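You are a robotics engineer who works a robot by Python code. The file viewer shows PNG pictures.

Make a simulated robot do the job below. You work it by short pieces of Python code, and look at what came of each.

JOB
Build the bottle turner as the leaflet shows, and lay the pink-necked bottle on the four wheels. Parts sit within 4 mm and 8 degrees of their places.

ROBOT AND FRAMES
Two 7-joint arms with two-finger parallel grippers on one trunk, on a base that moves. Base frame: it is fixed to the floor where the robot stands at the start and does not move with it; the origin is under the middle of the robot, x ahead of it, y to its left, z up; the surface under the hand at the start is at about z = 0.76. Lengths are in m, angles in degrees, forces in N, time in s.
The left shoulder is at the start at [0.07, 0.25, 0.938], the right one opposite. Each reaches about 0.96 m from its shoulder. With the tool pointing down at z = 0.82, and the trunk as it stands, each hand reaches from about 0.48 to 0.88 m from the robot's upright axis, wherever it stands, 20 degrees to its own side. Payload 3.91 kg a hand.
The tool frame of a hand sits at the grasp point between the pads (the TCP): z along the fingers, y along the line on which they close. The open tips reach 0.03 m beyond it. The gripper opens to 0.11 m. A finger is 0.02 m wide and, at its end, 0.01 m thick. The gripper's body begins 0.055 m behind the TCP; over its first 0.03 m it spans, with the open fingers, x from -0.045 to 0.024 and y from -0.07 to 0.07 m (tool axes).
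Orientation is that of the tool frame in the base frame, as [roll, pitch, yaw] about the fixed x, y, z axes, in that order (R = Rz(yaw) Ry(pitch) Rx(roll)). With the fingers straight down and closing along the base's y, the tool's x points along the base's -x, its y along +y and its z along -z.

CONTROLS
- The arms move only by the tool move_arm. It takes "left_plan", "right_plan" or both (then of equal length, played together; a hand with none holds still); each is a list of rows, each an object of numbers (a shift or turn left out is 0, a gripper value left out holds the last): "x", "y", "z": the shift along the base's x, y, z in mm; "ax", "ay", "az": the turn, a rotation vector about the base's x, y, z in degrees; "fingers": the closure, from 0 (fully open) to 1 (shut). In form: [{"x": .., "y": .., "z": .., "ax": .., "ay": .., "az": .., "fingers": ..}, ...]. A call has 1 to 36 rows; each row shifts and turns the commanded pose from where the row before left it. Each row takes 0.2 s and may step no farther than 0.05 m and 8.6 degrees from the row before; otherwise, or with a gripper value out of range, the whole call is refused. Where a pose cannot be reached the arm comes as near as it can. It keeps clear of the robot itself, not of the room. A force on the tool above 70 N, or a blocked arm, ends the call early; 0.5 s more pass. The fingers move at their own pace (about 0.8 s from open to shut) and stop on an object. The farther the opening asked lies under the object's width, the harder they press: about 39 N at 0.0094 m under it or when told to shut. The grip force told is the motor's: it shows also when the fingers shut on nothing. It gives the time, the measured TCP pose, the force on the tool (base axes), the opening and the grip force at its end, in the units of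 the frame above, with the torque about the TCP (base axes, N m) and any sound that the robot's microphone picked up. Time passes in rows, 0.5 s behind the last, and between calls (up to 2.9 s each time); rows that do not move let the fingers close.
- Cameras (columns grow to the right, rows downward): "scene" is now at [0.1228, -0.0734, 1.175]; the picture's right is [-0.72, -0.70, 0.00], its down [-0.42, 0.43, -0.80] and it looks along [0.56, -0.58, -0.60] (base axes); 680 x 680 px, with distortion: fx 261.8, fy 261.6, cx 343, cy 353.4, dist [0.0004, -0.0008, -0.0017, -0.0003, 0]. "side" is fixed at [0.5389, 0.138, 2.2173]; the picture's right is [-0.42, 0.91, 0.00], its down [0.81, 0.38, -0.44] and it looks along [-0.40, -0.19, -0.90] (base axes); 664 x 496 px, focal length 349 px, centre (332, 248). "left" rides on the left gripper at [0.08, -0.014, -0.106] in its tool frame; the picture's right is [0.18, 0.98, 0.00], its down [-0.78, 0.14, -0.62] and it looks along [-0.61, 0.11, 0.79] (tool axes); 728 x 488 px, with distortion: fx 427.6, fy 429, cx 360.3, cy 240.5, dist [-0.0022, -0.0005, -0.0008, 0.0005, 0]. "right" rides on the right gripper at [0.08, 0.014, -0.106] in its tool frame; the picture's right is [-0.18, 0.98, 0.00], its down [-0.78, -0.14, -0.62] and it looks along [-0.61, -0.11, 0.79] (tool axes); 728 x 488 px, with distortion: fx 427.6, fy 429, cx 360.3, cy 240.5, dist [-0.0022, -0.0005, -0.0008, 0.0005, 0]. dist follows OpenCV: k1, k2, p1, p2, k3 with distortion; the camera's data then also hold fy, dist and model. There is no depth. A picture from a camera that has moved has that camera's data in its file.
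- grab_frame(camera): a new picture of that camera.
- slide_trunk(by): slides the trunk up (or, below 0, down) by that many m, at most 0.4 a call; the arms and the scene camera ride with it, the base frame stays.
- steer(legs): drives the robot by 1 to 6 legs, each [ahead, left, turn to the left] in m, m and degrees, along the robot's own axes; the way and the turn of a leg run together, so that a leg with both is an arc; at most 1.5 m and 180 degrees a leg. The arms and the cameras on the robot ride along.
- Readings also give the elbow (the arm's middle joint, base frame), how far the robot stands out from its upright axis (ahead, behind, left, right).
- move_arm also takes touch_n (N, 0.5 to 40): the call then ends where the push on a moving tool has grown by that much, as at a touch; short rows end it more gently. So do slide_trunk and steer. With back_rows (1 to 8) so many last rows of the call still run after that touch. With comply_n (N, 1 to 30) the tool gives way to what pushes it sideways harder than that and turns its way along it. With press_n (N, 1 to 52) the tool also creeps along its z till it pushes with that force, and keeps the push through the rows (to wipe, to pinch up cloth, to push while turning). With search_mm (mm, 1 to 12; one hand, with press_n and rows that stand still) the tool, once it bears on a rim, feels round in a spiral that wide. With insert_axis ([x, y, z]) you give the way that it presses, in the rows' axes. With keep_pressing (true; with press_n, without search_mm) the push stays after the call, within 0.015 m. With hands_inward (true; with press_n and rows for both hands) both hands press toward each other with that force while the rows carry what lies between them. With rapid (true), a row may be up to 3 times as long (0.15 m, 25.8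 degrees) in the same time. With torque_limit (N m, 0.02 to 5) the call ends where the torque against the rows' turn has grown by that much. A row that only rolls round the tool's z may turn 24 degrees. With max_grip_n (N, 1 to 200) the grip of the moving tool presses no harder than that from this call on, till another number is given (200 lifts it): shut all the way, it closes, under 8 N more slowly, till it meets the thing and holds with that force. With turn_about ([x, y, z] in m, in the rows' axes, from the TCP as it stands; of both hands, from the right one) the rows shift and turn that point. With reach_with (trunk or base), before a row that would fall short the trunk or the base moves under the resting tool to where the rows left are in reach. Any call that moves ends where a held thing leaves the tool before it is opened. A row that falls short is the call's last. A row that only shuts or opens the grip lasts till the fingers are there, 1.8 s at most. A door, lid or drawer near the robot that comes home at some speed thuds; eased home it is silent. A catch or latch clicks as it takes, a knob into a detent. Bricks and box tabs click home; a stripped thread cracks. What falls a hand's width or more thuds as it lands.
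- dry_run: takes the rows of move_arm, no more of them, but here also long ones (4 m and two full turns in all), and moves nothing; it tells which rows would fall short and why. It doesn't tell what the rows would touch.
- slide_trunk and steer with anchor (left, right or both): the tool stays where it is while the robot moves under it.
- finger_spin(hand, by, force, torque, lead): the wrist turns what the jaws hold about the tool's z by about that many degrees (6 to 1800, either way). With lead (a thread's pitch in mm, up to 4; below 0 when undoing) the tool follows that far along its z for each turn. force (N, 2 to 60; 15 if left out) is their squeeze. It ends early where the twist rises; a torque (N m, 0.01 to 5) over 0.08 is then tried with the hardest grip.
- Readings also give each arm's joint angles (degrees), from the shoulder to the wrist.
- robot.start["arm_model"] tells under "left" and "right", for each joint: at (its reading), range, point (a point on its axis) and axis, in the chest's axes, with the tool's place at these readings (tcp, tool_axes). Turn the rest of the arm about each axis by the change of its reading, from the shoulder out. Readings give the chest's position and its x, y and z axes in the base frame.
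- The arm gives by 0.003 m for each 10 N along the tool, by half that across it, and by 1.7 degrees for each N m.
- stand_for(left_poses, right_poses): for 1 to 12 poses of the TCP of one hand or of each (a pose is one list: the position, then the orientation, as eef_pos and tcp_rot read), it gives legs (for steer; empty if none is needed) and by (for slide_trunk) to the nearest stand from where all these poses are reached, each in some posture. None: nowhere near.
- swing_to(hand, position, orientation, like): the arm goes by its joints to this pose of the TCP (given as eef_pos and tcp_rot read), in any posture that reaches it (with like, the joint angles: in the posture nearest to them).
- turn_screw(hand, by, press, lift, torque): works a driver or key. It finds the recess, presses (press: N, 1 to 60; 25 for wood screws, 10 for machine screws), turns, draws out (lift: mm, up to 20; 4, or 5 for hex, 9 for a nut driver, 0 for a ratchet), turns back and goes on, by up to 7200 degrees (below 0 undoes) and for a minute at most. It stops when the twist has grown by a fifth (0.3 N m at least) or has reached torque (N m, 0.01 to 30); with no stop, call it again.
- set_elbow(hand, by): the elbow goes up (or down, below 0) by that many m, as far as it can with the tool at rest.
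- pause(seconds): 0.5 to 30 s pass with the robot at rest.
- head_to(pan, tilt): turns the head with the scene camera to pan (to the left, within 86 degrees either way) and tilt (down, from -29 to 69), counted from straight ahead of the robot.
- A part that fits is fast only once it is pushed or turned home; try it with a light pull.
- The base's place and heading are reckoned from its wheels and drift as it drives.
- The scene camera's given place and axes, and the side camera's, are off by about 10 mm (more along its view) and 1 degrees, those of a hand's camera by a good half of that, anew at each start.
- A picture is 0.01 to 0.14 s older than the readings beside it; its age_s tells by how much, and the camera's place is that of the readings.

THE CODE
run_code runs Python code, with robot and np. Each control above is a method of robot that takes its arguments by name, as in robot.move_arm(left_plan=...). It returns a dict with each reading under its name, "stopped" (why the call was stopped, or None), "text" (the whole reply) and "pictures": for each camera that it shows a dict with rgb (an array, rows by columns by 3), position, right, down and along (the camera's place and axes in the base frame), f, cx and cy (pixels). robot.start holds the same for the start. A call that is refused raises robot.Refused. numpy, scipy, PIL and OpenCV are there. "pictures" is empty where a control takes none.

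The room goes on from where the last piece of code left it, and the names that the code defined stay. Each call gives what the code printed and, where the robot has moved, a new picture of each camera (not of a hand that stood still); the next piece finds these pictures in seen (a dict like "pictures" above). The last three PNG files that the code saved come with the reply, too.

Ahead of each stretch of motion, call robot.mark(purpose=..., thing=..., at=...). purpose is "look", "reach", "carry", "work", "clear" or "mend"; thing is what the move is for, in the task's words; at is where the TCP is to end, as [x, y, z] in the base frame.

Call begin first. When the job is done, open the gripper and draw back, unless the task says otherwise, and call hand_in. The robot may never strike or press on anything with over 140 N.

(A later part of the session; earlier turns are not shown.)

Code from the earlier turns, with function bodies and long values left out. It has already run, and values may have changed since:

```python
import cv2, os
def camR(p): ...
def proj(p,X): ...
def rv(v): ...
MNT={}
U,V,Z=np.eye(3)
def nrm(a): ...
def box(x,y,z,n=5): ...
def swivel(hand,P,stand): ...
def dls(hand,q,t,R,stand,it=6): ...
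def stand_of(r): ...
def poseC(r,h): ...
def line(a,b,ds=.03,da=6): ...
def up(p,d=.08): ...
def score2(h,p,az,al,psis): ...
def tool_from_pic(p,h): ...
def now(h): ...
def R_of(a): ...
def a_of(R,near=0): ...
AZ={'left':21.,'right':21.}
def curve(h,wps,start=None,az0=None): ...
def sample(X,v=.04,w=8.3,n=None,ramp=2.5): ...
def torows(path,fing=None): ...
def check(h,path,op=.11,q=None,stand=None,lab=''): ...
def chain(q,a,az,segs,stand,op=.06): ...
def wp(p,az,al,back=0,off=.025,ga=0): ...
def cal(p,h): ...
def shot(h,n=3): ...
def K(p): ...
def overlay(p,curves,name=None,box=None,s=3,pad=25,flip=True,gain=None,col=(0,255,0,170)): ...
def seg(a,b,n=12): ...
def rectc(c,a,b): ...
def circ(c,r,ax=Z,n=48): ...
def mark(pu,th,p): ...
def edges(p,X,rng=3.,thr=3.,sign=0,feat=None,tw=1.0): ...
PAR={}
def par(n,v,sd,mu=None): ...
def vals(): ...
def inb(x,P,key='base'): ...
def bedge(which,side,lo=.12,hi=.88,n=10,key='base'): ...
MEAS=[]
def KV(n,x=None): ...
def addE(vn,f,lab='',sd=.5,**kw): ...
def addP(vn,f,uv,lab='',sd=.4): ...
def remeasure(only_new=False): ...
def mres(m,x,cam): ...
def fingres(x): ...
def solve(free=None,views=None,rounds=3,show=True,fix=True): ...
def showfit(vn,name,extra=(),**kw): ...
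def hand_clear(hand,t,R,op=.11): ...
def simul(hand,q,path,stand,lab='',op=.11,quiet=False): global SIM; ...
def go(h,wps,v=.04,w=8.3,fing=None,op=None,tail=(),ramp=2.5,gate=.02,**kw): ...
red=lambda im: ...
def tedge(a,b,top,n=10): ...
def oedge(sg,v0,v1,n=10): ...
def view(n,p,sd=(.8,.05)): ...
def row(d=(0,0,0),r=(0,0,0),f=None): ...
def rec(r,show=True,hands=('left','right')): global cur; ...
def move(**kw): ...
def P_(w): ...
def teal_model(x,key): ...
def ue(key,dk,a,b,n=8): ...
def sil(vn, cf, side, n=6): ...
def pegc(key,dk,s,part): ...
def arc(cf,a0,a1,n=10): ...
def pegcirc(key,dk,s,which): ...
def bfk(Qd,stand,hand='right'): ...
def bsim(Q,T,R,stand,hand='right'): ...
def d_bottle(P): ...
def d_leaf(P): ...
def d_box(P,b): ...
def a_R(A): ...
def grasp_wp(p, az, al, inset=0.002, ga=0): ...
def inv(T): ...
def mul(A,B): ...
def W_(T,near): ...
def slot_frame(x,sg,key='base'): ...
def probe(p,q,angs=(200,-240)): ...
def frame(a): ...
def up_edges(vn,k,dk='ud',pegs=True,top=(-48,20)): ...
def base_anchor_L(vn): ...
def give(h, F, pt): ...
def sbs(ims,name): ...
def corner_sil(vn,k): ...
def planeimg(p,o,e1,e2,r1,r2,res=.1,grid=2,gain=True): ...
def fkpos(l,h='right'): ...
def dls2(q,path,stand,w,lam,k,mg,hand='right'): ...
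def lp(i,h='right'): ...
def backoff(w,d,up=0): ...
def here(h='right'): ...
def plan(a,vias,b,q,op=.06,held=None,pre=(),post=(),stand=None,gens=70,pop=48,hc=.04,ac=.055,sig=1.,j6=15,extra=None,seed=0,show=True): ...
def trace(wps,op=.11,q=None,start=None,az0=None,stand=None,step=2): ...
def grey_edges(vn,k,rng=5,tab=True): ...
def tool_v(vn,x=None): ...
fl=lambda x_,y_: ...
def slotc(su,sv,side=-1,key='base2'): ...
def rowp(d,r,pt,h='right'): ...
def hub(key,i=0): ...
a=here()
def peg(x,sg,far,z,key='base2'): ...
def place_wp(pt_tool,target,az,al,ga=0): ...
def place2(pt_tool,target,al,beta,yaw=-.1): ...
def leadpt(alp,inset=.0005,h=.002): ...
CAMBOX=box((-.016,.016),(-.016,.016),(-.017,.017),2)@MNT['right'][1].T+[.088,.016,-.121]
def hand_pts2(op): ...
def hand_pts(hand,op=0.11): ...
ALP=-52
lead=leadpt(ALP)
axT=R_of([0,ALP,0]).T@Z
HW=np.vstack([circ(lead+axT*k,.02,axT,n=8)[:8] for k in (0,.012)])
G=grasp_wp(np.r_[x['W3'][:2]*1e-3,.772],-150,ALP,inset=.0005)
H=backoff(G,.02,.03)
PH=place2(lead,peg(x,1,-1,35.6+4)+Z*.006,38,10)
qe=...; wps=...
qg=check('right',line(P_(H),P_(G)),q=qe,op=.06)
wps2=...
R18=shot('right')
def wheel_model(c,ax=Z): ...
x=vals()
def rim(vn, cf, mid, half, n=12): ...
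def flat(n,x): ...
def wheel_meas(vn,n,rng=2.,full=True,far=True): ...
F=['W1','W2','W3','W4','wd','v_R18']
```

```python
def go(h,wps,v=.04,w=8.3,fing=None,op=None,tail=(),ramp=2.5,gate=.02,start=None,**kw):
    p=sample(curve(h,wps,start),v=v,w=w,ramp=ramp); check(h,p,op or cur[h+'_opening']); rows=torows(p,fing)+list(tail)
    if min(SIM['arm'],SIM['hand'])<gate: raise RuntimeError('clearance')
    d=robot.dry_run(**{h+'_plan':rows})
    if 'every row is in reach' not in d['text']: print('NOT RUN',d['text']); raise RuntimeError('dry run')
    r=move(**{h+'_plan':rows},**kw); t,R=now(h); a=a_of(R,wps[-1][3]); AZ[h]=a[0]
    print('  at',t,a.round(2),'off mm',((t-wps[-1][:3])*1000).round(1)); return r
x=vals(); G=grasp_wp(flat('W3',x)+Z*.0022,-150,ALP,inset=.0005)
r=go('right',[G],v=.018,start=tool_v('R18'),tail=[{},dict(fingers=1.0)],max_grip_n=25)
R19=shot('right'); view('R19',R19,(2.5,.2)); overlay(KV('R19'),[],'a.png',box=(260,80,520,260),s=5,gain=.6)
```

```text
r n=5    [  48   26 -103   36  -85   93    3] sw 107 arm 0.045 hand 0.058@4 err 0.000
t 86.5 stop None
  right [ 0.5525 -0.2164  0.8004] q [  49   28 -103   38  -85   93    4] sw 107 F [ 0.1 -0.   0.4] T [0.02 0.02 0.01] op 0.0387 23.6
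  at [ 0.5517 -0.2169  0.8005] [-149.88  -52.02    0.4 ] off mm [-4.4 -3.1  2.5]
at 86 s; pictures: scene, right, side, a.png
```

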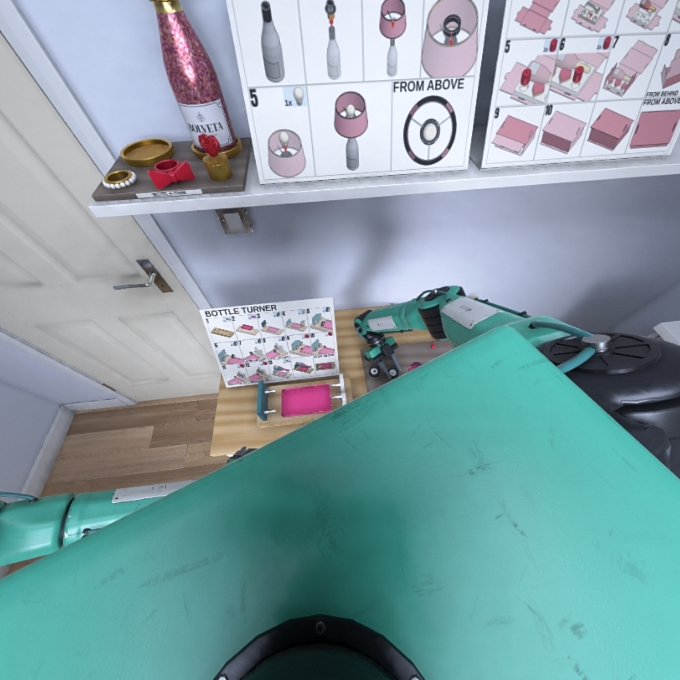

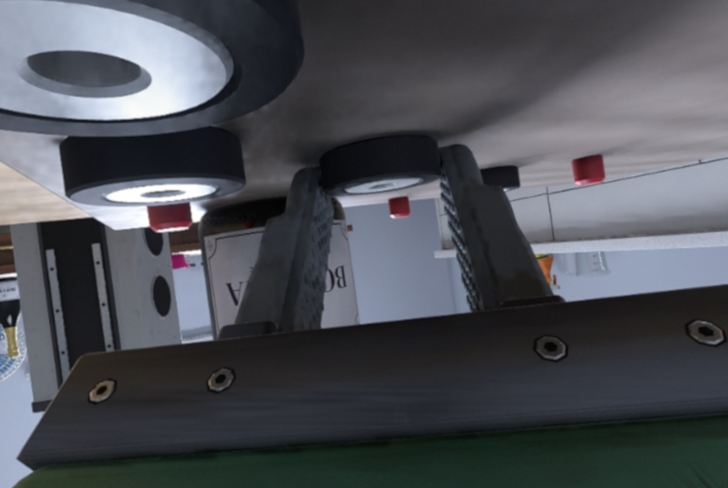

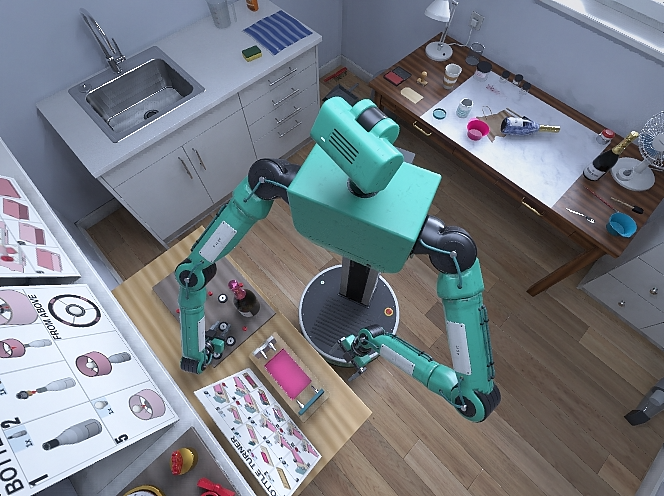

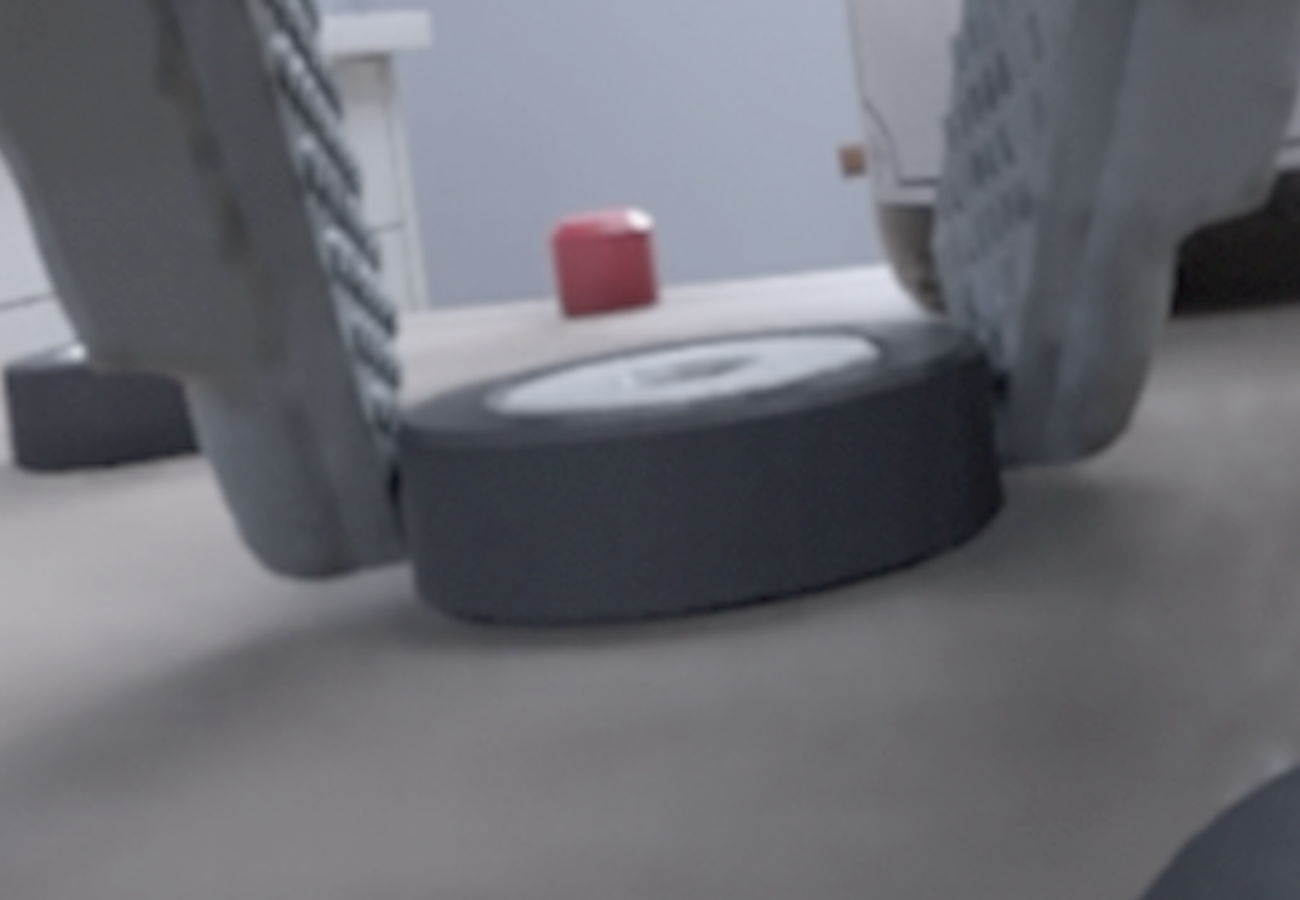

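```python
def cyl(x,k): a=x[k]; return a[:3]*1e-3,rv(a[3:6])@AXES[k]
AXES={}
def cylpar(k,c,ax,sd=3,sa=1.): AXES[k]=nrm(ax); par(k,np.r_[np.array(c)*1000,0,0,0],np.r_[[sd]*3,[sa]*3])
def ring(k,h,r): return lambda x:(cyl(x,k)[0]+cyl(x,k)[1]*h*1e-3,cyl(x,k)[1],r*1e-3)
def tube(k,h0,h1,r): return lambda x:(ring(k,h0,r)(x)[0],ring(k,h1,r)(x)[0],r*1e-3)
def heldwheel_meas(vn,k,rng=4):
    addE(vn,rim(vn,ring(k,11.8,12.9),180,165,18),'hub',rng=rng-1); addE(vn,rim(vn,ring(k,11.8,19.7),180,60),'wtop',rng=rng-1); addE(vn,rim(vn,ring(k,.2,19.7),0,75,16),'wbot',rng=rng)
def clean(): MEAS[:]=[m for m in MEAS if m.get('done')]
def inhand(vn,k):
    T=tool_v(vn); c,ax=cyl(vals(),k); return T[1].T@(c-T[0]),T[1].T@ax
T=tool_v('R19'); cylpar('hw',T[0]+T[1]@lead,Z,3,.3); addP('R19',lambda x: ring('hw',11.8,0)(x)[0],(383,185.5),sd=1.5)
solve(free=['hw'],views=['R19'],rounds=1,show=False,fix=False); heldwheel_meas('R19','hw'); solve(free=['hw'],views=['R19'],fix=False); clean()
ld,axh=inhand('R19','hw'); print(ld,lead,axh,axT)
HELD=HW; a=here(); PH=place2(ld,peg(vals(),1,-1,35.6+4)+Z*.006,38,10)
wps,qe=plan(a,wps2[1:4],PH,cur['right_joint angles'],op=.04,held=HW,pre=[a+[0,0,.03,0,0,0]],post=[PH+[0,-.012,.022,0,0,0]],j6=12,ac=.045,gens=25,sig=.3)
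mark('carry','wheel',PH); go('right',wps,tail=[{},{}],gate=.03)
R20=shot('right'); L16=shot('left'); view('R20',R20,(2.5,.2)); view('L16',L16,(1.5,.06)); overlay(KV('L16'),[],'a.png',box=(240,140,440,300),s=6,gain=.8)
```

```text
hw [ 537.41 -225.47  772.97   -0.09   -0.07    0.  ] +- [0.58 0.28 0.1  0.17 0.18 0.3 ]
R19:[2] -0.2/0.1; R19:hub[18] -0.1/0.5; R19:wtop[12] 1.8/1.2; R19:wbot[12] -0.1/0.6
[ 0.0115 -0.      0.0301] [0.0109 0.     0.0313] [-0.7883  0.0051 -0.6152] [-0.788   0.     -0.6157]
len 22.6 bend 0.4 bottle 0.049 leaf 0.040 {} arm [0.05  0.05  0.044] err 0.000 dq 8 j3min -118
   end [  57.   23. -118.   84. -121.   11.   13.] sw 108
   end [  60.   22. -122.   84. -128.    9.   23.] sw 112
   end [  53.   25. -112.   84. -117.   15.    4.] sw 102
cost 23.8
[[   0.552   -0.217    0.831 -149.876  -52.019    0.403]
 [   0.523   -0.164    0.886 -141.787  -30.06     3.276]
 [   0.482   -0.016    0.944 -124.395    0.304    7.756]
 [   0.464    0.089    0.913  -96.831   31.563   -4.426]
 [   0.435    0.153    0.86   -90.1     38.     -10.   ]
 [   0.435    0.165    0.838  -90.1     38.     -10.   ]]
r n=19   [  58   23 -118   84 -121   11   14] sw 108 arm 0.051 hand 0.040@4 err 0.000
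t 90.8 stop None
  right [0.4369 0.1683 0.8379] q [  58   23 -119   83 -118   10   12] sw 109 F [ 0.3  0.5 -0. ] T [-0.01  0.01  0.03] op 0.0387 23.1
  at [0.437  0.1663 0.8371] [-89.97  38.08 -10.25] off mm [ 2.2  1.4 -1.1]
at 91 s; pictures: scene, right, side, a.png
```

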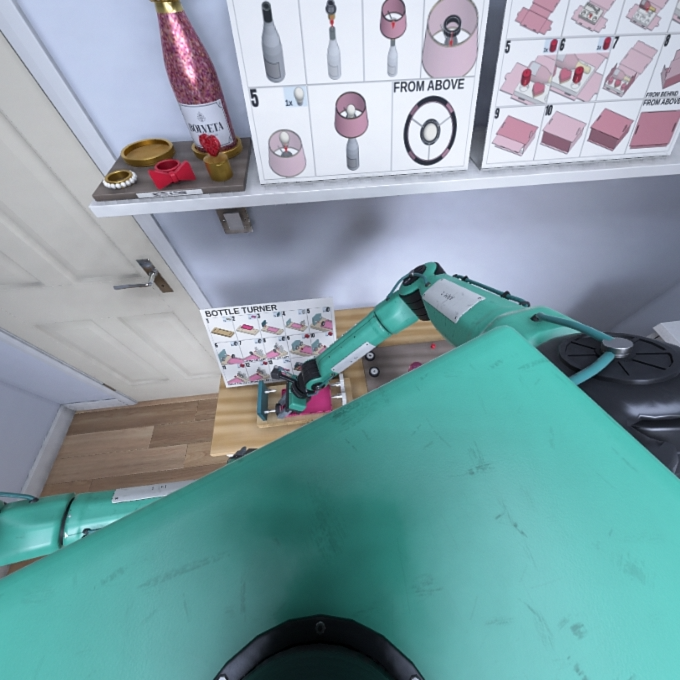

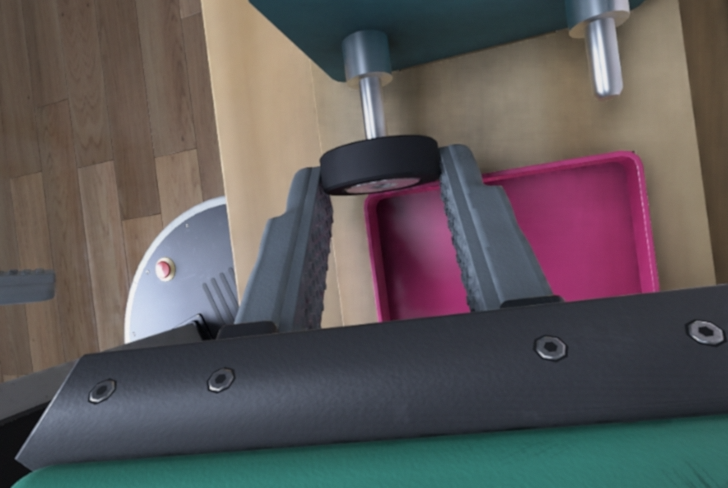

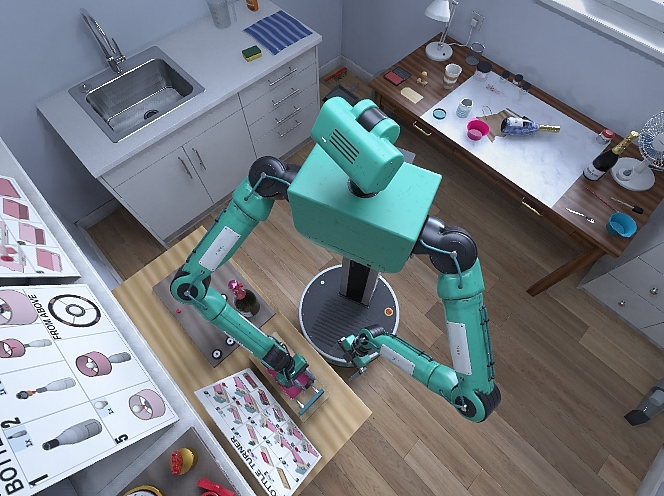

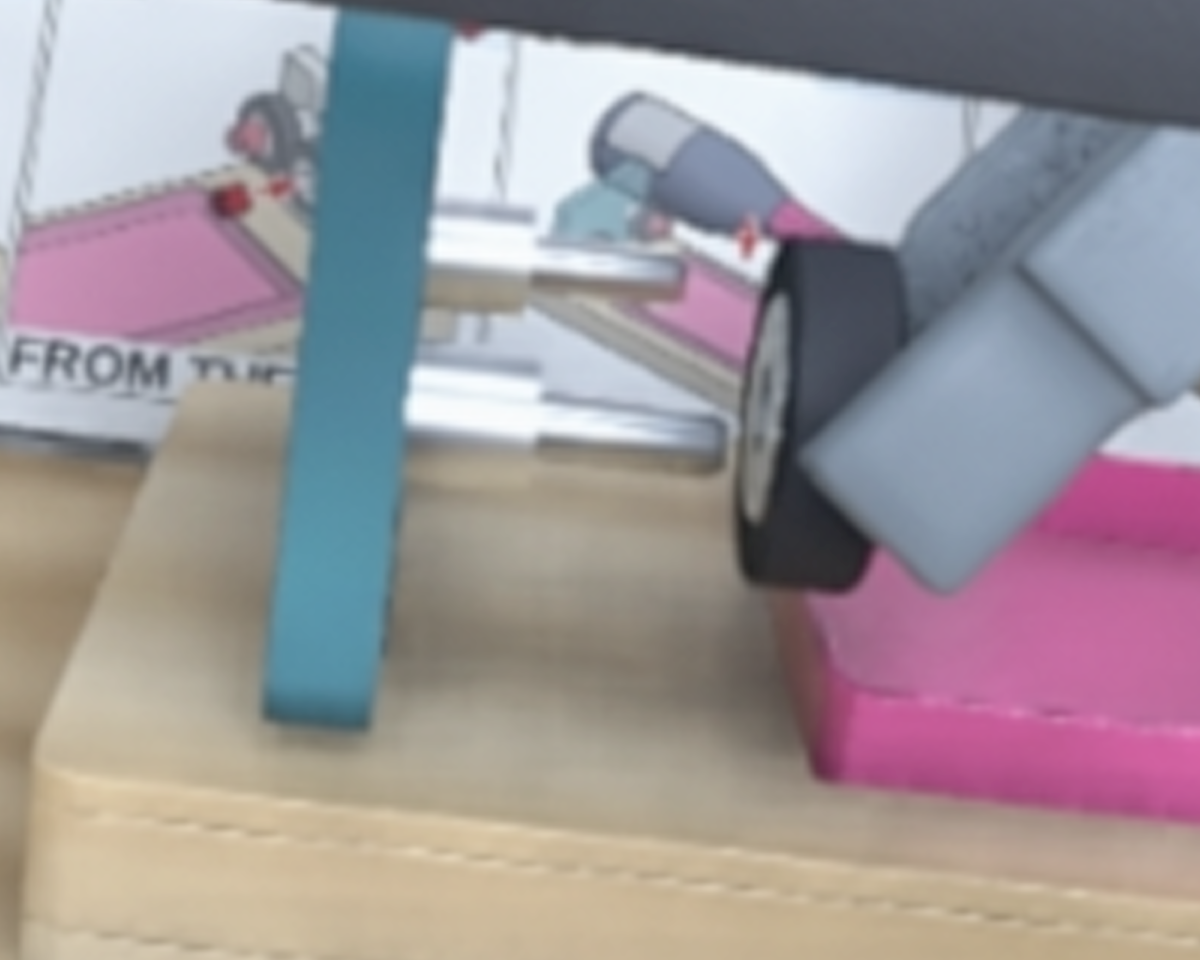

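```python
def snap(vn,ms,R=10):
    x=vals(); p=KV(vn); uv=[];N=[]
    for m in ms:
        a=proj(p,m['f'](x)); T=np.gradient(a,axis=0); T/=np.linalg.norm(T,axis=1)[:,None]; uv.append(a); N.append(np.stack([-T[:,1],T[:,0]],1))
    uv=np.vstack(uv);N=np.vstack(N); im=cv2.GaussianBlur(p['rgb'].astype(np.float32),(0,0),.7); gx=cv2.Sobel(im,-1,1,0)/8; gy=cv2.Sobel(im,-1,0,1)/8
    s=np.arange(-R,R+.1,.5); D=np.stack(np.meshgrid(s,s),-1).reshape(-1,2); Q=(uv[None]+D[:,None]).astype(np.float32)
    g=np.linalg.norm(cv2.remap(gx,Q[...,0],Q[...,1],1)*N[None,:,:1]+cv2.remap(gy,Q[...,0],Q[...,1],1)*N[None,:,1:],axis=2)
    sc=np.log1p(np.minimum(g,20)/3).mean(1)-.001*(D**2).sum(1); d=D[sc.argmax()]; X=np.vstack([m['f'](x) for m in ms]).mean(0); z=(X-p['position'])@p['along']
    return np.r_[d*z/p['f'],0]*1000   # shift of the thing in camera axes, mm
def since(n): return MEAS[n:]
def newteal(sg=1,sd=.7):
    k='tealS' if sg>0 else 'greyS'; x=vals(); v=PAR[k][0] if k in PAR else np.r_[slot_frame(x,sg,'base2')[0]*1000,0,0,x['base2'][3],sg]
    par(k,v,np.array([sd,sd,.1,.7,.05,.4,.001])); PAR[k][1][2]=784.72; PAR[k][1][4]=0; return k
def tipend(vn,k,dk,s):
    return rim(vn,lambda x:(inb(x,[s*x[dk][2],x[dk][3],x[dk][7]],k),frame(x[k])[1][:,2],.003),180,45,5)
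def teal_meas_R(vn,pegs=(-1,1),tips=(1,)):
    k='tealS'; n=len(MEAS)
    for s in pegs:
        for sd_ in (-1,1):
            addE(vn,sil(vn,lambda x,s=s:(inb(x,[s*x['ud'][2],x['ud'][3],18],k),inb(x,[s*x['ud'][2],x['ud'][3],31],k),.004),sd_),'ax',rng=1.5); addE(vn,sil(vn,pegc(k,'ud',s,'s'),sd_),'sp',rng=1.5)
        addE(vn,rim(vn,lambda x,s=s:(inb(x,[s*x['ud'][2],x['ud'][3],x['ud'][5]],k),frame(x[k])[1][:,2],.008),0,70),'sf',rng=1.5)
    for s in tips: addE(vn,tipend(vn,k,'ud',s),'tip',rng=2)
    return since(n)
def teal_meas_L(vn,pegs=(-1,1)):
    k='tealS'; n=len(MEAS)
    for z in (0,-12): addE(vn,ue(k,'ud',lambda d,z=z:[-d[0],8,z],lambda d,z=z:[-d[0],68,z],12),'e%d'%z,rng=2,feat=red)
    for s in pegs:
        for sd_ in (-1,1): addE(vn,sil(vn,lambda x,s=s:(inb(x,[s*x['ud'][2],x['ud'][3],17],k),inb(x,[s*x['ud'][2],x['ud'][3],32],k),.004),sd_),'ax',rng=1.0,sd=.4 if s<0 else .8)
        addE(vn,tipend(vn,k,'ud',s),'tip',rng=1.5,sd=1.5)
    return since(n)
def wheel_meas_L(vn,k):
    n=len(MEAS); addE(vn,rim(vn,ring(k,.2,12.9),180,170,18),'hub',rng=1.5,sd=.8); addE(vn,rim(vn,ring(k,.2,19.7),180,70),'wl',rng=1.5)
    for s in (-1,1): addE(vn,sil(vn,tube(k,2,10,20),s),'ws',rng=2,sd=.3)
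    return since(n)
def fit_teal(rv_,lv,k,measR,measL,ld,axh,far,kwR={},kwL={}):
    clean(); newteal()
    PAR['v_'+rv_][0][:3]-=snap(rv_,teal_meas_R(rv_,**kwR)); PAR['v_'+lv][0][:3]-=snap(lv,teal_meas_L(lv,**kwL),5)
    T=tool_v(rv_); cylpar(k,T[0]+T[1]@ld,T[1]@axh,3,.6); measR(rv_,k)
    d=camR(KV(lv))@snap(lv,measL(lv,k),7); o=KV(rv_); los=nrm(cyl(vals(),k)[0]-o['position']); d=los*(d[2]/los[2]); PAR[k][0][:3]+=d; PAR['v_'+rv_][0][:3]+=camR(o).T@d
    solve(free=['tealS',k,'v_'+rv_,'v_'+lv],views=[rv_,lv],rounds=4,fix=False)
    x=vals(); c,ax=cyl(x,k); tip=inb(x,[far*x['ud'][2],x['ud'][3],x['ud'][7]],'tealS'); pa=frame(x['tealS'])[1][:,2]
    off=(tip-c)*1000; rot=np.degrees(np.cross(ax,pa)); print('TIP - PART',off,'turn',rot,'peg axis',pa)
    showfit(rv_,'a.png',s=4,gain=.7,pad=15); showfit(lv,'b.png',s=8,gain=.8,pad=10); return off,rot,pa,c
off,rot,pa,c=fit_teal('R20','L16','hw',heldwheel_meas,wheel_meas_L,ld,axh,-1)
```

```text
tealS [468.51 232.4  784.73  -0.13  -0.02  -0.33   1.  ] +- [0.61 0.61 0.1  0.2  0.05 0.15 0.  ]
hw [433.16 193.59 820.8   -0.02   0.    -0.18] +- [0.62 0.62 0.18 0.22 0.6  0.21]
v_R20 [-0.22  0.54 -0.44  0.01 -0.19  0.09] +- 
v_L16 [-1.77 -1.92 -1.02  0.03  0.   -0.01] +- 
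R20:ax[2] -1.6/0.0; R20:sp[5] 0.1/0.2; R20:ax[0] 0.0/0.0; R20:sp[6] -0.1/0.2; R20:sf[12] 0.1/0.5; R20:ax[6] 0.7/0.1; R20:sp[1] 0.7/0.0; R20:ax[5] -0.4/0.1; R20:sp[4] -0.2/0.1; R20:sf[12] 0.0/0.2; R20:tip[1] 0.6/0.0; L16:e0[12] 0.4/0.2; L16:e-12[12] -0.1/0.1; L16:ax[6] -0.3/0.3; L16:ax[6] 0.2/0.1; L16:tip[5] -0.6/0.1; L16:ax[3] 0.6/0.7; L16:ax[5] 0.4/0.3; L16:tip[5] -0.4/0.1; R20:hub[17] -0.2/0.8; R20:wtop[12] 1.7/1.0; R20:wbot[16] 0.0/0.3; L16:hub[14] 0.4/0.6; L16:wl[12] -0.1/0.3; L16:ws[6] -0.4/0.8; L16:ws[6] 0.1/0.1
TIP - PART [-0.9814  3.53   -4.91  ] turn [-0.2792  0.0006 -0.4436] peg axis [-0.0057 -1.      0.0023]
at 91 s; pictures: a.png, b.png
```

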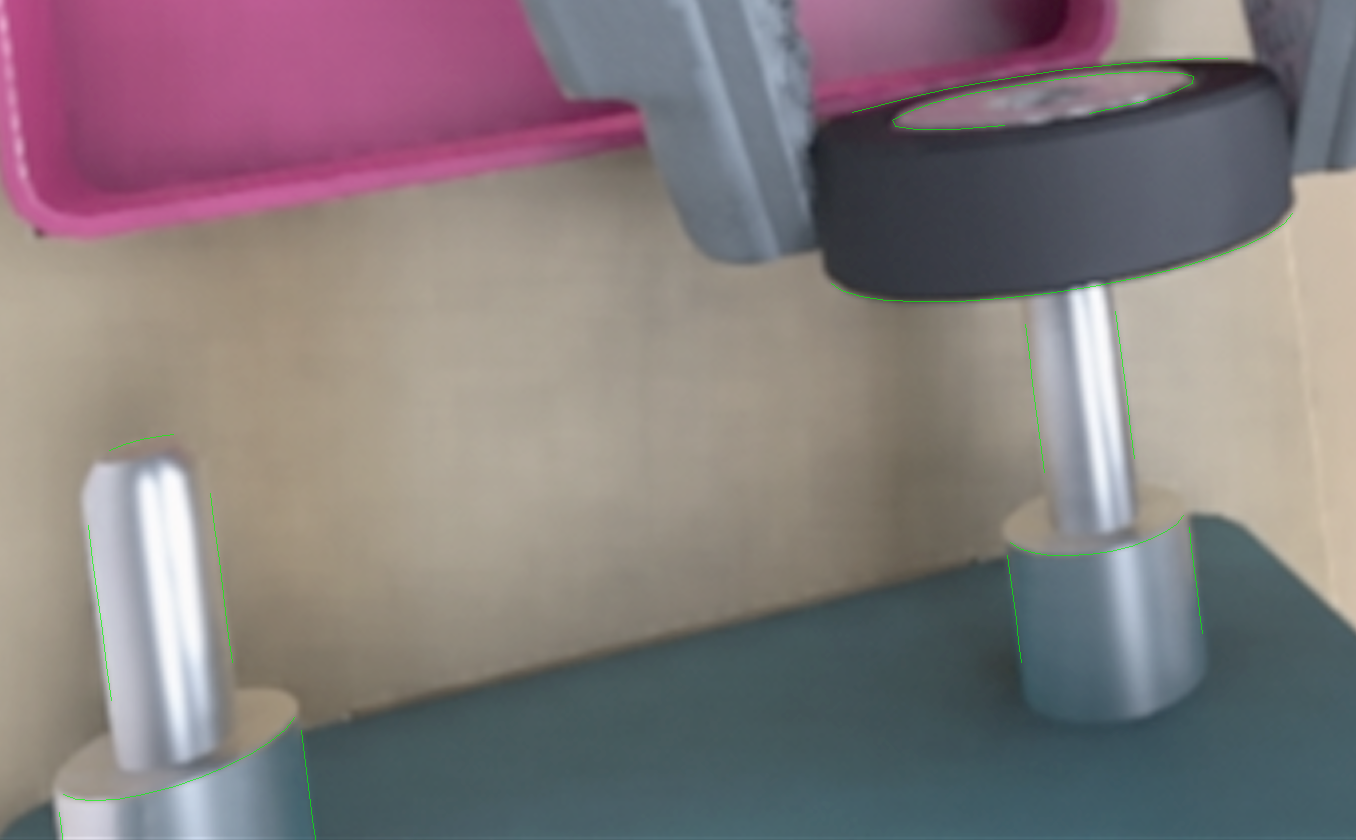

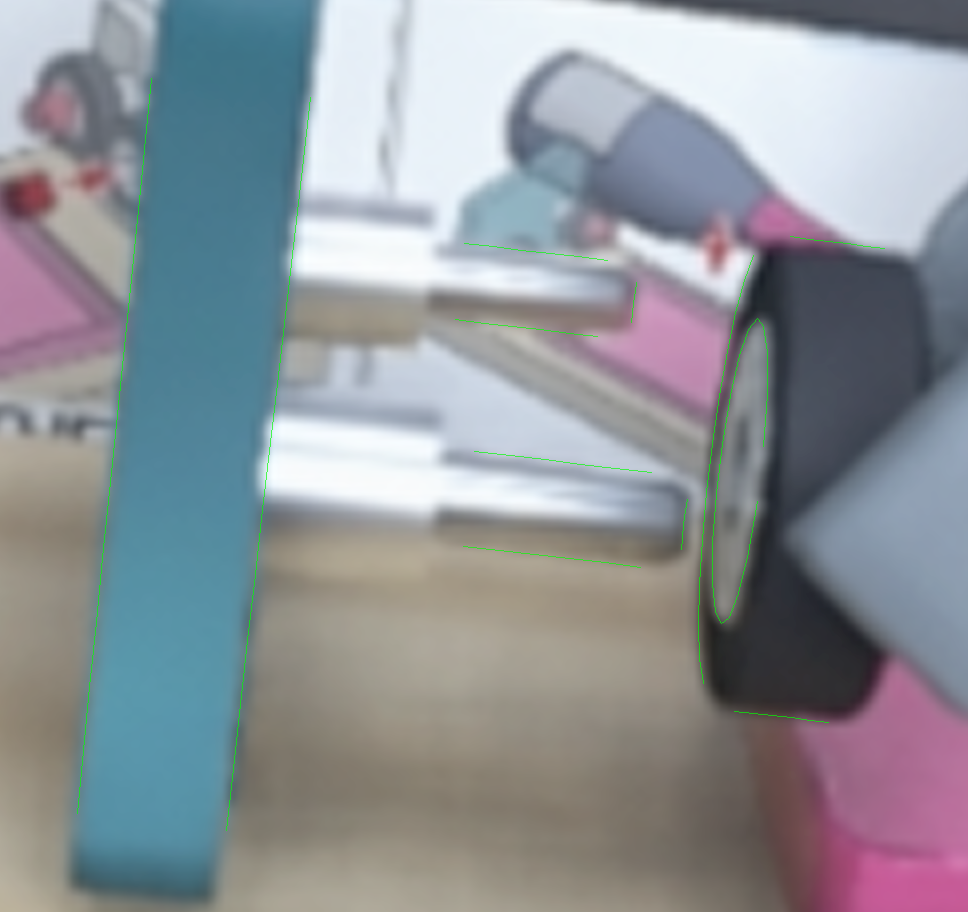

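```python
clean(); p0=fkpos(cur)
def slide_on(off,rot,pa,c,depth,touch=3.,gap=1.2,step=2.5):
    d=off+pa*gap; rows=[rowp(d/2,rot/2,c)]*2+[row(-pa*1.0)]*2+[row(-pa*1.5)]; rest=depth+gap-3.5; n=int(np.ceil(rest/step)); rows+=[row(-pa*rest/n)]*n
    p0=fkpos(cur); r=move(right_plan=rows,touch_n=touch); print('moved',(fkpos(cur)-p0)*1000,'asked',off-pa*depth); return r
r=slide_on(np.array([-.95,3.5,-4.8]),rot*.7,pa,c,22.6)
R21=shot('right'); L17=shot('left'); overlay(K(L17),[],'a.png',box=(280,160,420,300),s=6,gain=.8); overlay(K(R21),[],'b.png',box=(280,50,500,240),s=4,gain=.7)
```

```text
t 94.2 stop None
  right [0.4354 0.1924 0.8332] q [  58   19 -120   80 -118   10   14] sw 110 F [-0.3  0.5  0.9] T [-0.01  0.01 -0.04] op 0.0387 22.7
moved [-1.5506 25.5623 -5.112 ] asked [-0.8211 26.0996 -4.8518]
at 94 s; pictures: scene, right, side, a.png, b.png
```

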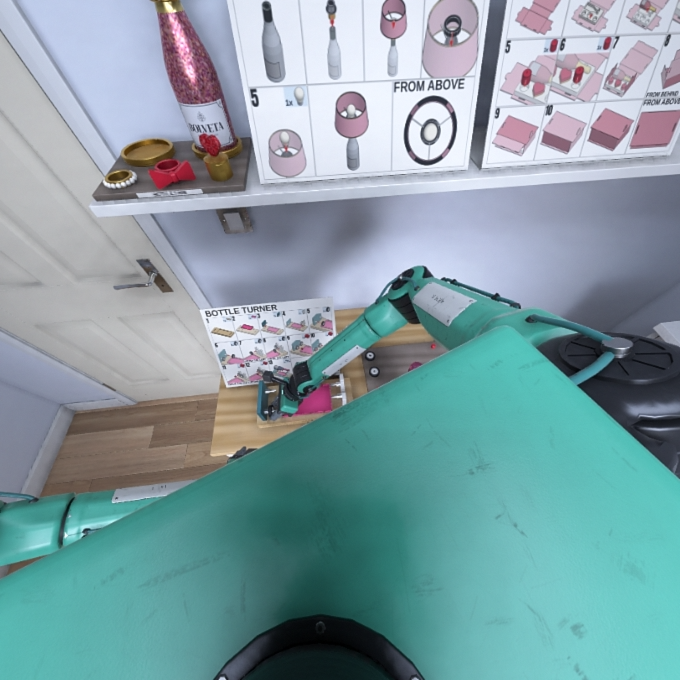

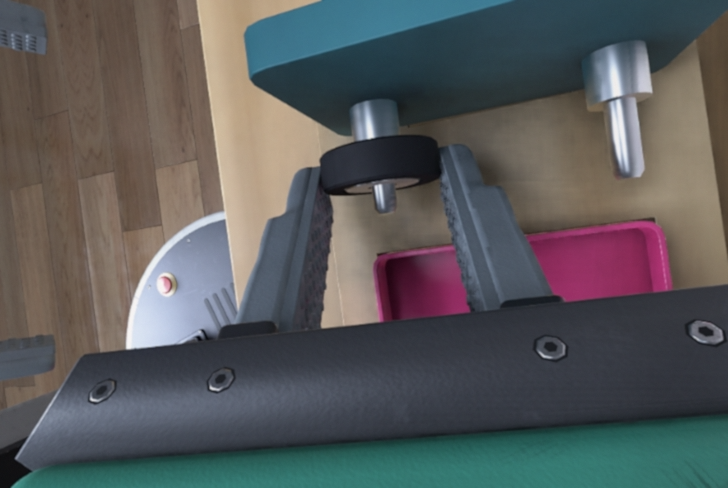

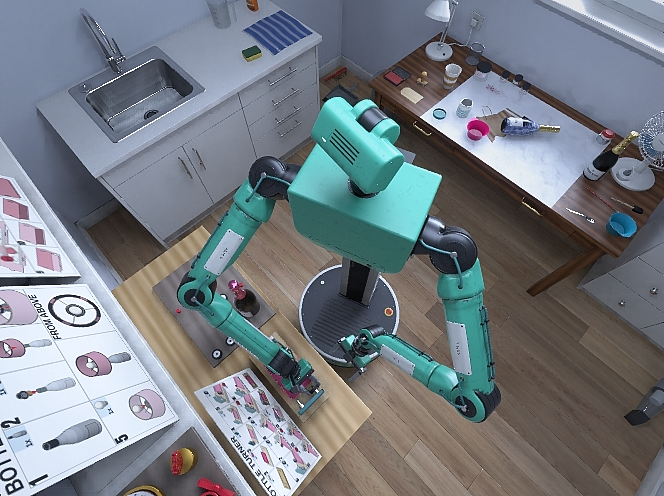

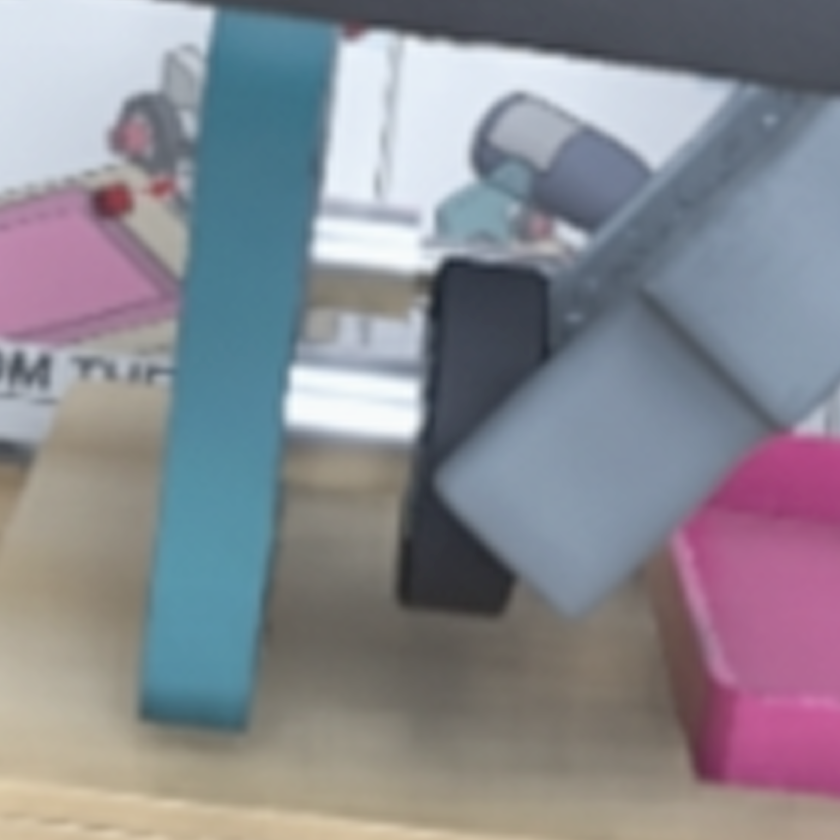

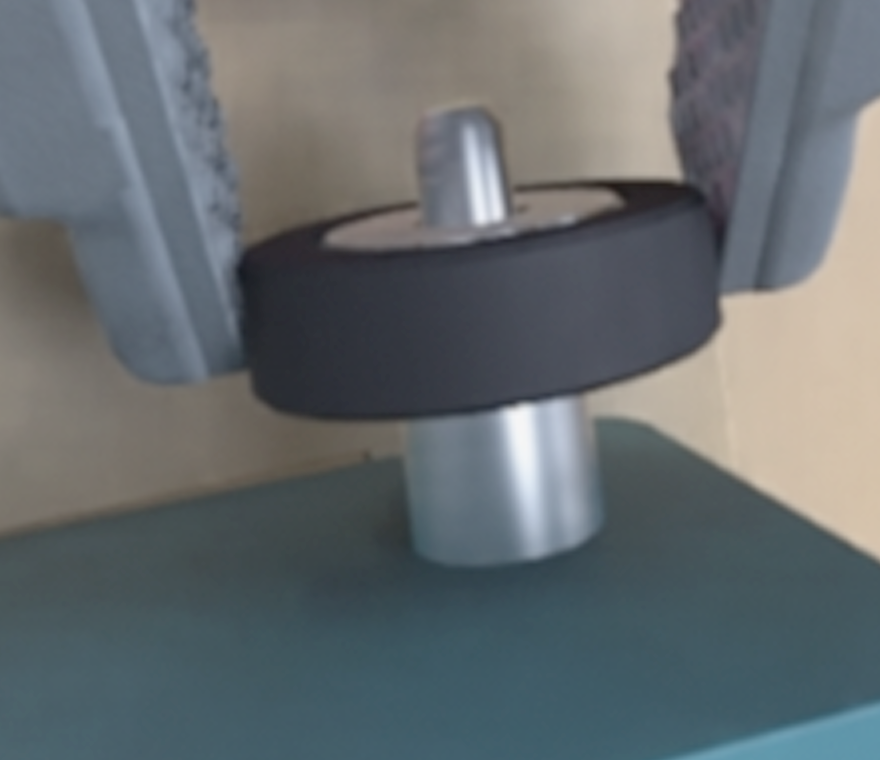

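```python
x=vals(); HELD=None; a=here()
G=grasp_wp(flat('W4',x)+Z*.0022,-165,ALP,inset=.0005); H=backoff(G,.02,.03)
wps,qe=plan(a,[[.47,.04,.93,-105,22,0],[.535,-.14,.92,-130,-5,0],[.53,-.28,.87,-155,-38,0]],H,cur['right_joint angles'],op=.056,pre=[backoff(a,.03,.008)],j6=40,ac=.05,gens=50,sig=.5)
p=sample(curve('right',wps)); check('right',p,.056)
if min(SIM['arm'],SIM['hand'])>.03:
    mark('clear','wheel',wps[0]); move(right_plan=[row(f=.49)]); mark('reach','wheel',G); go('right',wps,tail=[{}],gate=.03)
    R22=shot('right'); view('R22',R22,(2.5,.2)); L18=shot('left'); overlay(K(L18),[],'b.png',box=(280,160,420,300),s=6,gain=.8)
    def locate_wheel(vn,n):
        clean(); k=len(MEAS); wheel_meas(vn,n); PAR['v_'+vn][0][:3]-=snap(vn,since(k),14); solve(free=['v_'+vn],views=[vn],rounds=4,fix=False); showfit(vn,'a.png',s=5,gain=.7); clean()
    locate_wheel('R22','W4')
```

```text
len 24.6 bend 0.1 bottle 0.040 leaf 0.075 {} arm [0.065 0.067 0.062] err 0.000 dq 5 j3min -122
   end [  57.   46. -121.   60.  -65.   82.   12.] sw 125
   end [  59.   45. -126.   60.  -62.   80.   11.] sw 128
   end [  55.   47. -117.   60.  -68.   83.   12.] sw 121
cost 24.8
[[   0.438    0.172    0.864  -90.416   38.015  -10.263]
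 [   0.499   -0.01     0.926 -105.677   20.744   -6.077]
 [   0.524   -0.146    0.9   -129.514   -7.561   -5.096]
 [   0.536   -0.244    0.866 -151.203  -33.103   -1.652]
 [   0.501   -0.316    0.84  -165.     -52.       0.   ]]
r n=20   [  57   46 -122   60  -65   81   11] sw 125 arm 0.064 hand 0.038@17 err 0.000
t 94.7 stop None
  right [0.4357 0.1922 0.8329] q [  59   19 -120   80 -118   10   13] sw 110 F [0.  0.4 0.2] T [ 0.05 -0.04  0.  ] op 0.0559 0.0
r n=20   [  57   46 -121   60  -65   81   11] sw 125 arm 0.064 hand 0.038@17 err 0.000
t 99.3 stop None
  right [ 0.5012 -0.3139  0.8411] q [  57   46 -120   60  -66   82   12] sw 124 F [ 0.2  0.4 -0.6] T [ 0.   -0.03  0.02] op 0.0559 0.0
  at [ 0.5015 -0.3153  0.8396] [-164.68  -52.09   -0.09] off mm [ 0.2  0.6 -0.8]
v_R22 [-1.1  -0.21 -2.15  0.17 -0.04 -0.01] +- 
R22:W4hub[16] 0.1/0.6; R22:W4top[12] -0.1/0.2; R22:W4bot[12] -0.1/0.2; R22:W4s[4] 0.0/0.1; R22:W4s[4] -0.0/0.0
at 99 s; pictures: scene, right, side, b.png, a.png
```

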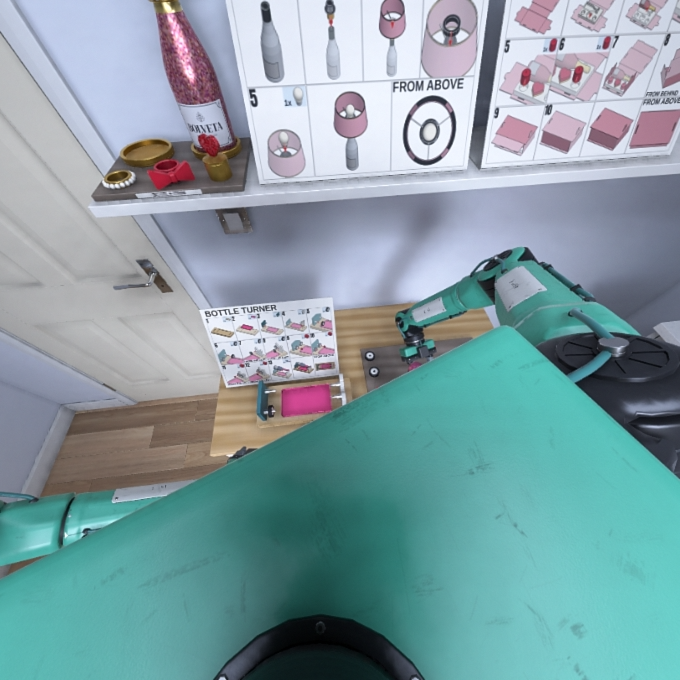

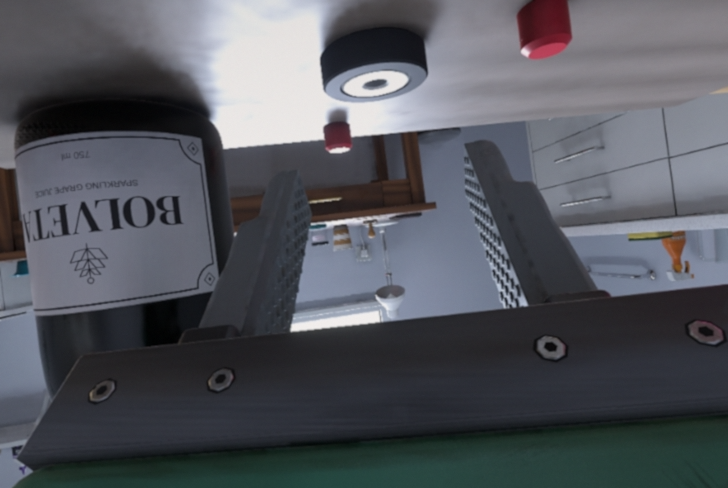

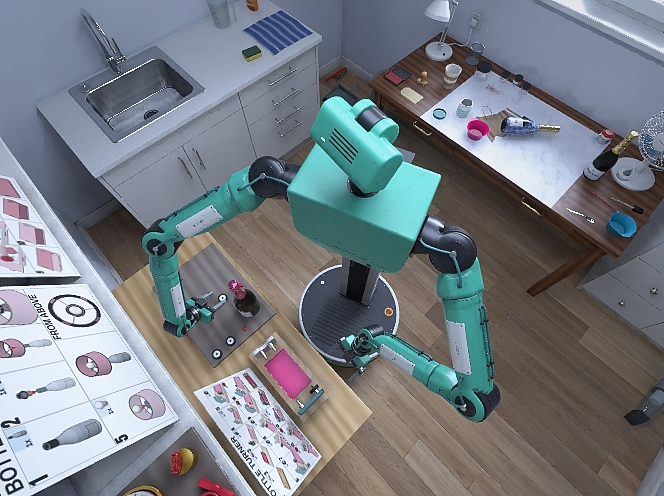

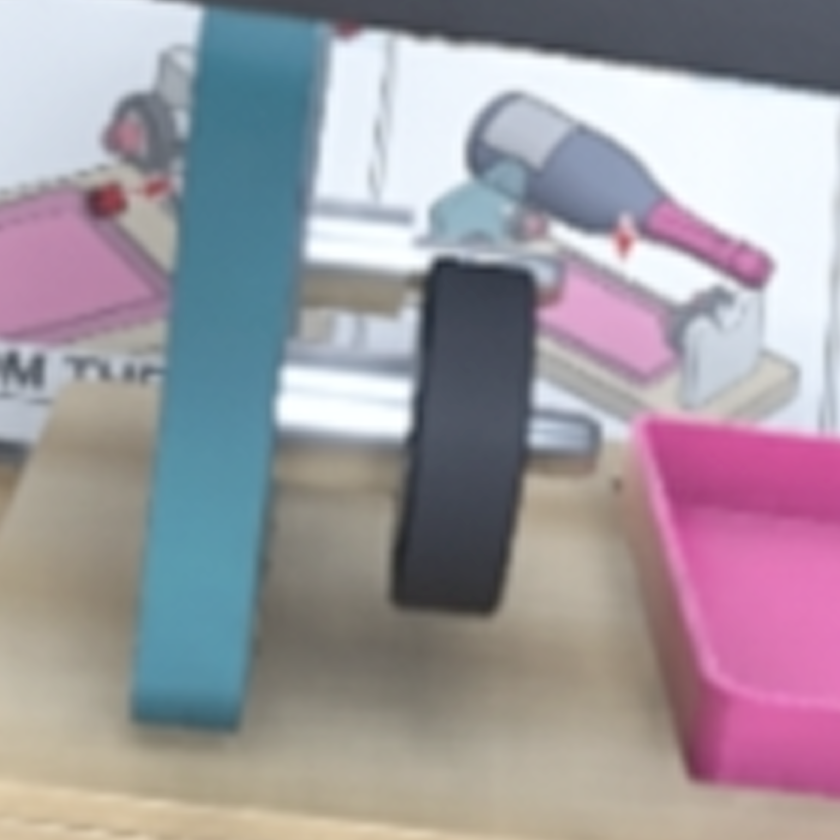

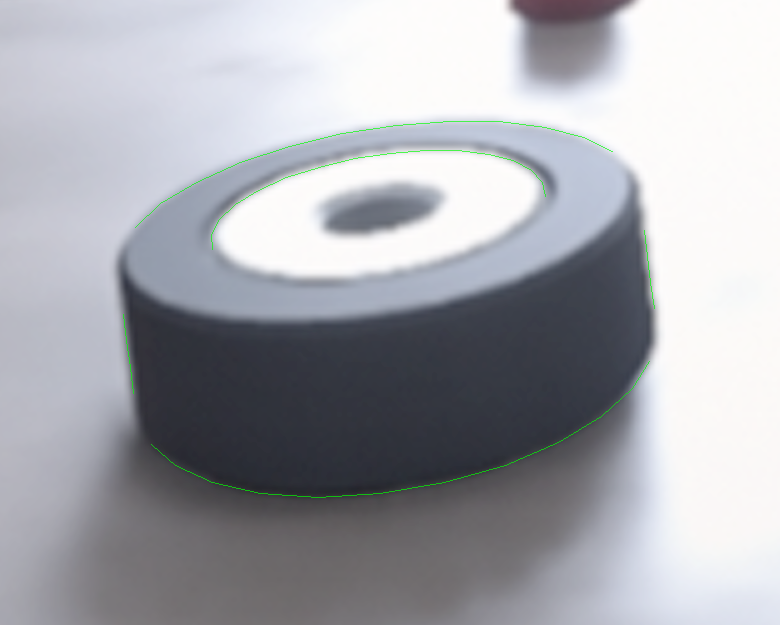

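```python
r=go('right',[G],v=.018,start=tool_v('R22'),tail=[dict(fingers=1.0)],max_grip_n=25)
R23=shot('right'); view('R23',R23,(2.5,.2))
def fit_held(vn,k,meas,ld,axh):
    clean(); T=tool_v(vn); cylpar(k,T[0]+T[1]@ld,T[1]@axh,3,.4); n=len(MEAS); meas(vn,k); PAR[k][0][:3]+=camR(KV(vn))@snap(vn,since(n)); solve(free=[k],views=[vn],fix=False); showfit(vn,'c.png',s=4,gain=.6); clean()
    o=inhand(vn,k); print('in hand',o); return o
ld,axh=fit_held('R23','hw',heldwheel_meas,ld,axT)
HELD=HW; a=here(); PH=place2(ld,peg(vals(),1,1,35.6+5)+Z*.006-U*.001,38,6)
wps,qe=plan(a,[[.535,-.25,.87,-152,-35,0],[.525,-.11,.92,-125,-3,0],[.495,.06,.92,-100,28,-4]],PH,cur['right_joint angles'],op=.04,held=HW,pre=[a+[0.004,0,.03,0,0,0]],post=[PH+[0,-.012,.022,0,0,0]],j6=12,ac=.05,gens=40,sig=.4)
assert abs(cur['right_opening']-.0387)<.002
mark('carry','wheel',PH); go('right',wps,tail=[{},{}],gate=.025)
R24=shot('right'); L19=shot('left'); view('R24',R24,(2.5,.2)); view('L19',L19,(1.5,.06)); overlay(KV('L19'),[],'a.png',box=(240,140,440,300),s=6,gain=.8)
```

```text
r n=5    [  51   42 -120   53  -65   79    9] sw 126 arm 0.097 hand 0.036@4 err 0.000
t 101.7 stop None
  right [ 0.4836 -0.3218  0.7998] q [  52   43 -119   54  -65   79    9] sw 126 F [0.3 0.3 0.3] T [-0.01  0.04  0.  ] op 0.0387 23.2
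  at [ 0.4836 -0.3213  0.8007] [-165.31  -51.91   -0.12] off mm [-2.4 -1.3  2.7]
hw [ 466.65 -325.4   771.89   -0.25    0.71    0.  ] +- [0.62 0.18 0.13 0.2  0.21 0.4 ]
R23:hub[11] -0.8/1.5; R23:wtop[10] -0.9/0.8; R23:wbot[16] 0.0/0.1
in hand (array([ 0.0119, -0.0003,  0.0315]), array([-0.7799, -0.0011, -0.6259]))
len 25.1 bend 0.5 bottle 0.035 leaf 0.033 {} arm [0.066 0.068 0.062] err 0.000 dq 6 j3min -135
   end [  69.   17. -135.   76. -129.   -1.   32.] sw 127
   end [  69.   17. -135.   76. -119.   -1.   23.] sw 128
   end [  68.   17. -134.   76. -138.   -1.   41.] sw 127
cost 32.7
[[   0.488   -0.321    0.831 -165.305  -51.912   -0.124]
 [   0.531   -0.242    0.877 -157.694  -38.329    0.956]
 [   0.539   -0.067    0.936 -132.767   -2.057    4.504]
 [   0.517    0.074    0.903  -99.292   32.551   -2.556]
 [   0.505    0.151    0.861  -90.1     38.      -6.   ]
 [   0.505    0.163    0.839  -90.1     38.      -6.   ]]
r n=20   [  69   17 -135   76 -129   -1   33] sw 127 arm 0.060 hand 0.033@19 err 0.000
t 106.4 stop None
  right [0.5046 0.1656 0.8366] q [  69   16 -135   76 -122   -1   26] sw 128 F [-0.   0.2 -0.2] T [ 0.    0.   -0.02] op 0.0387 22.6
  at [0.5061 0.1647 0.8361] [-90.31  37.75  -5.98] off mm [ 0.8  2.2 -3.1]
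at 106 s; pictures: scene, right, side, c.png, a.png
```

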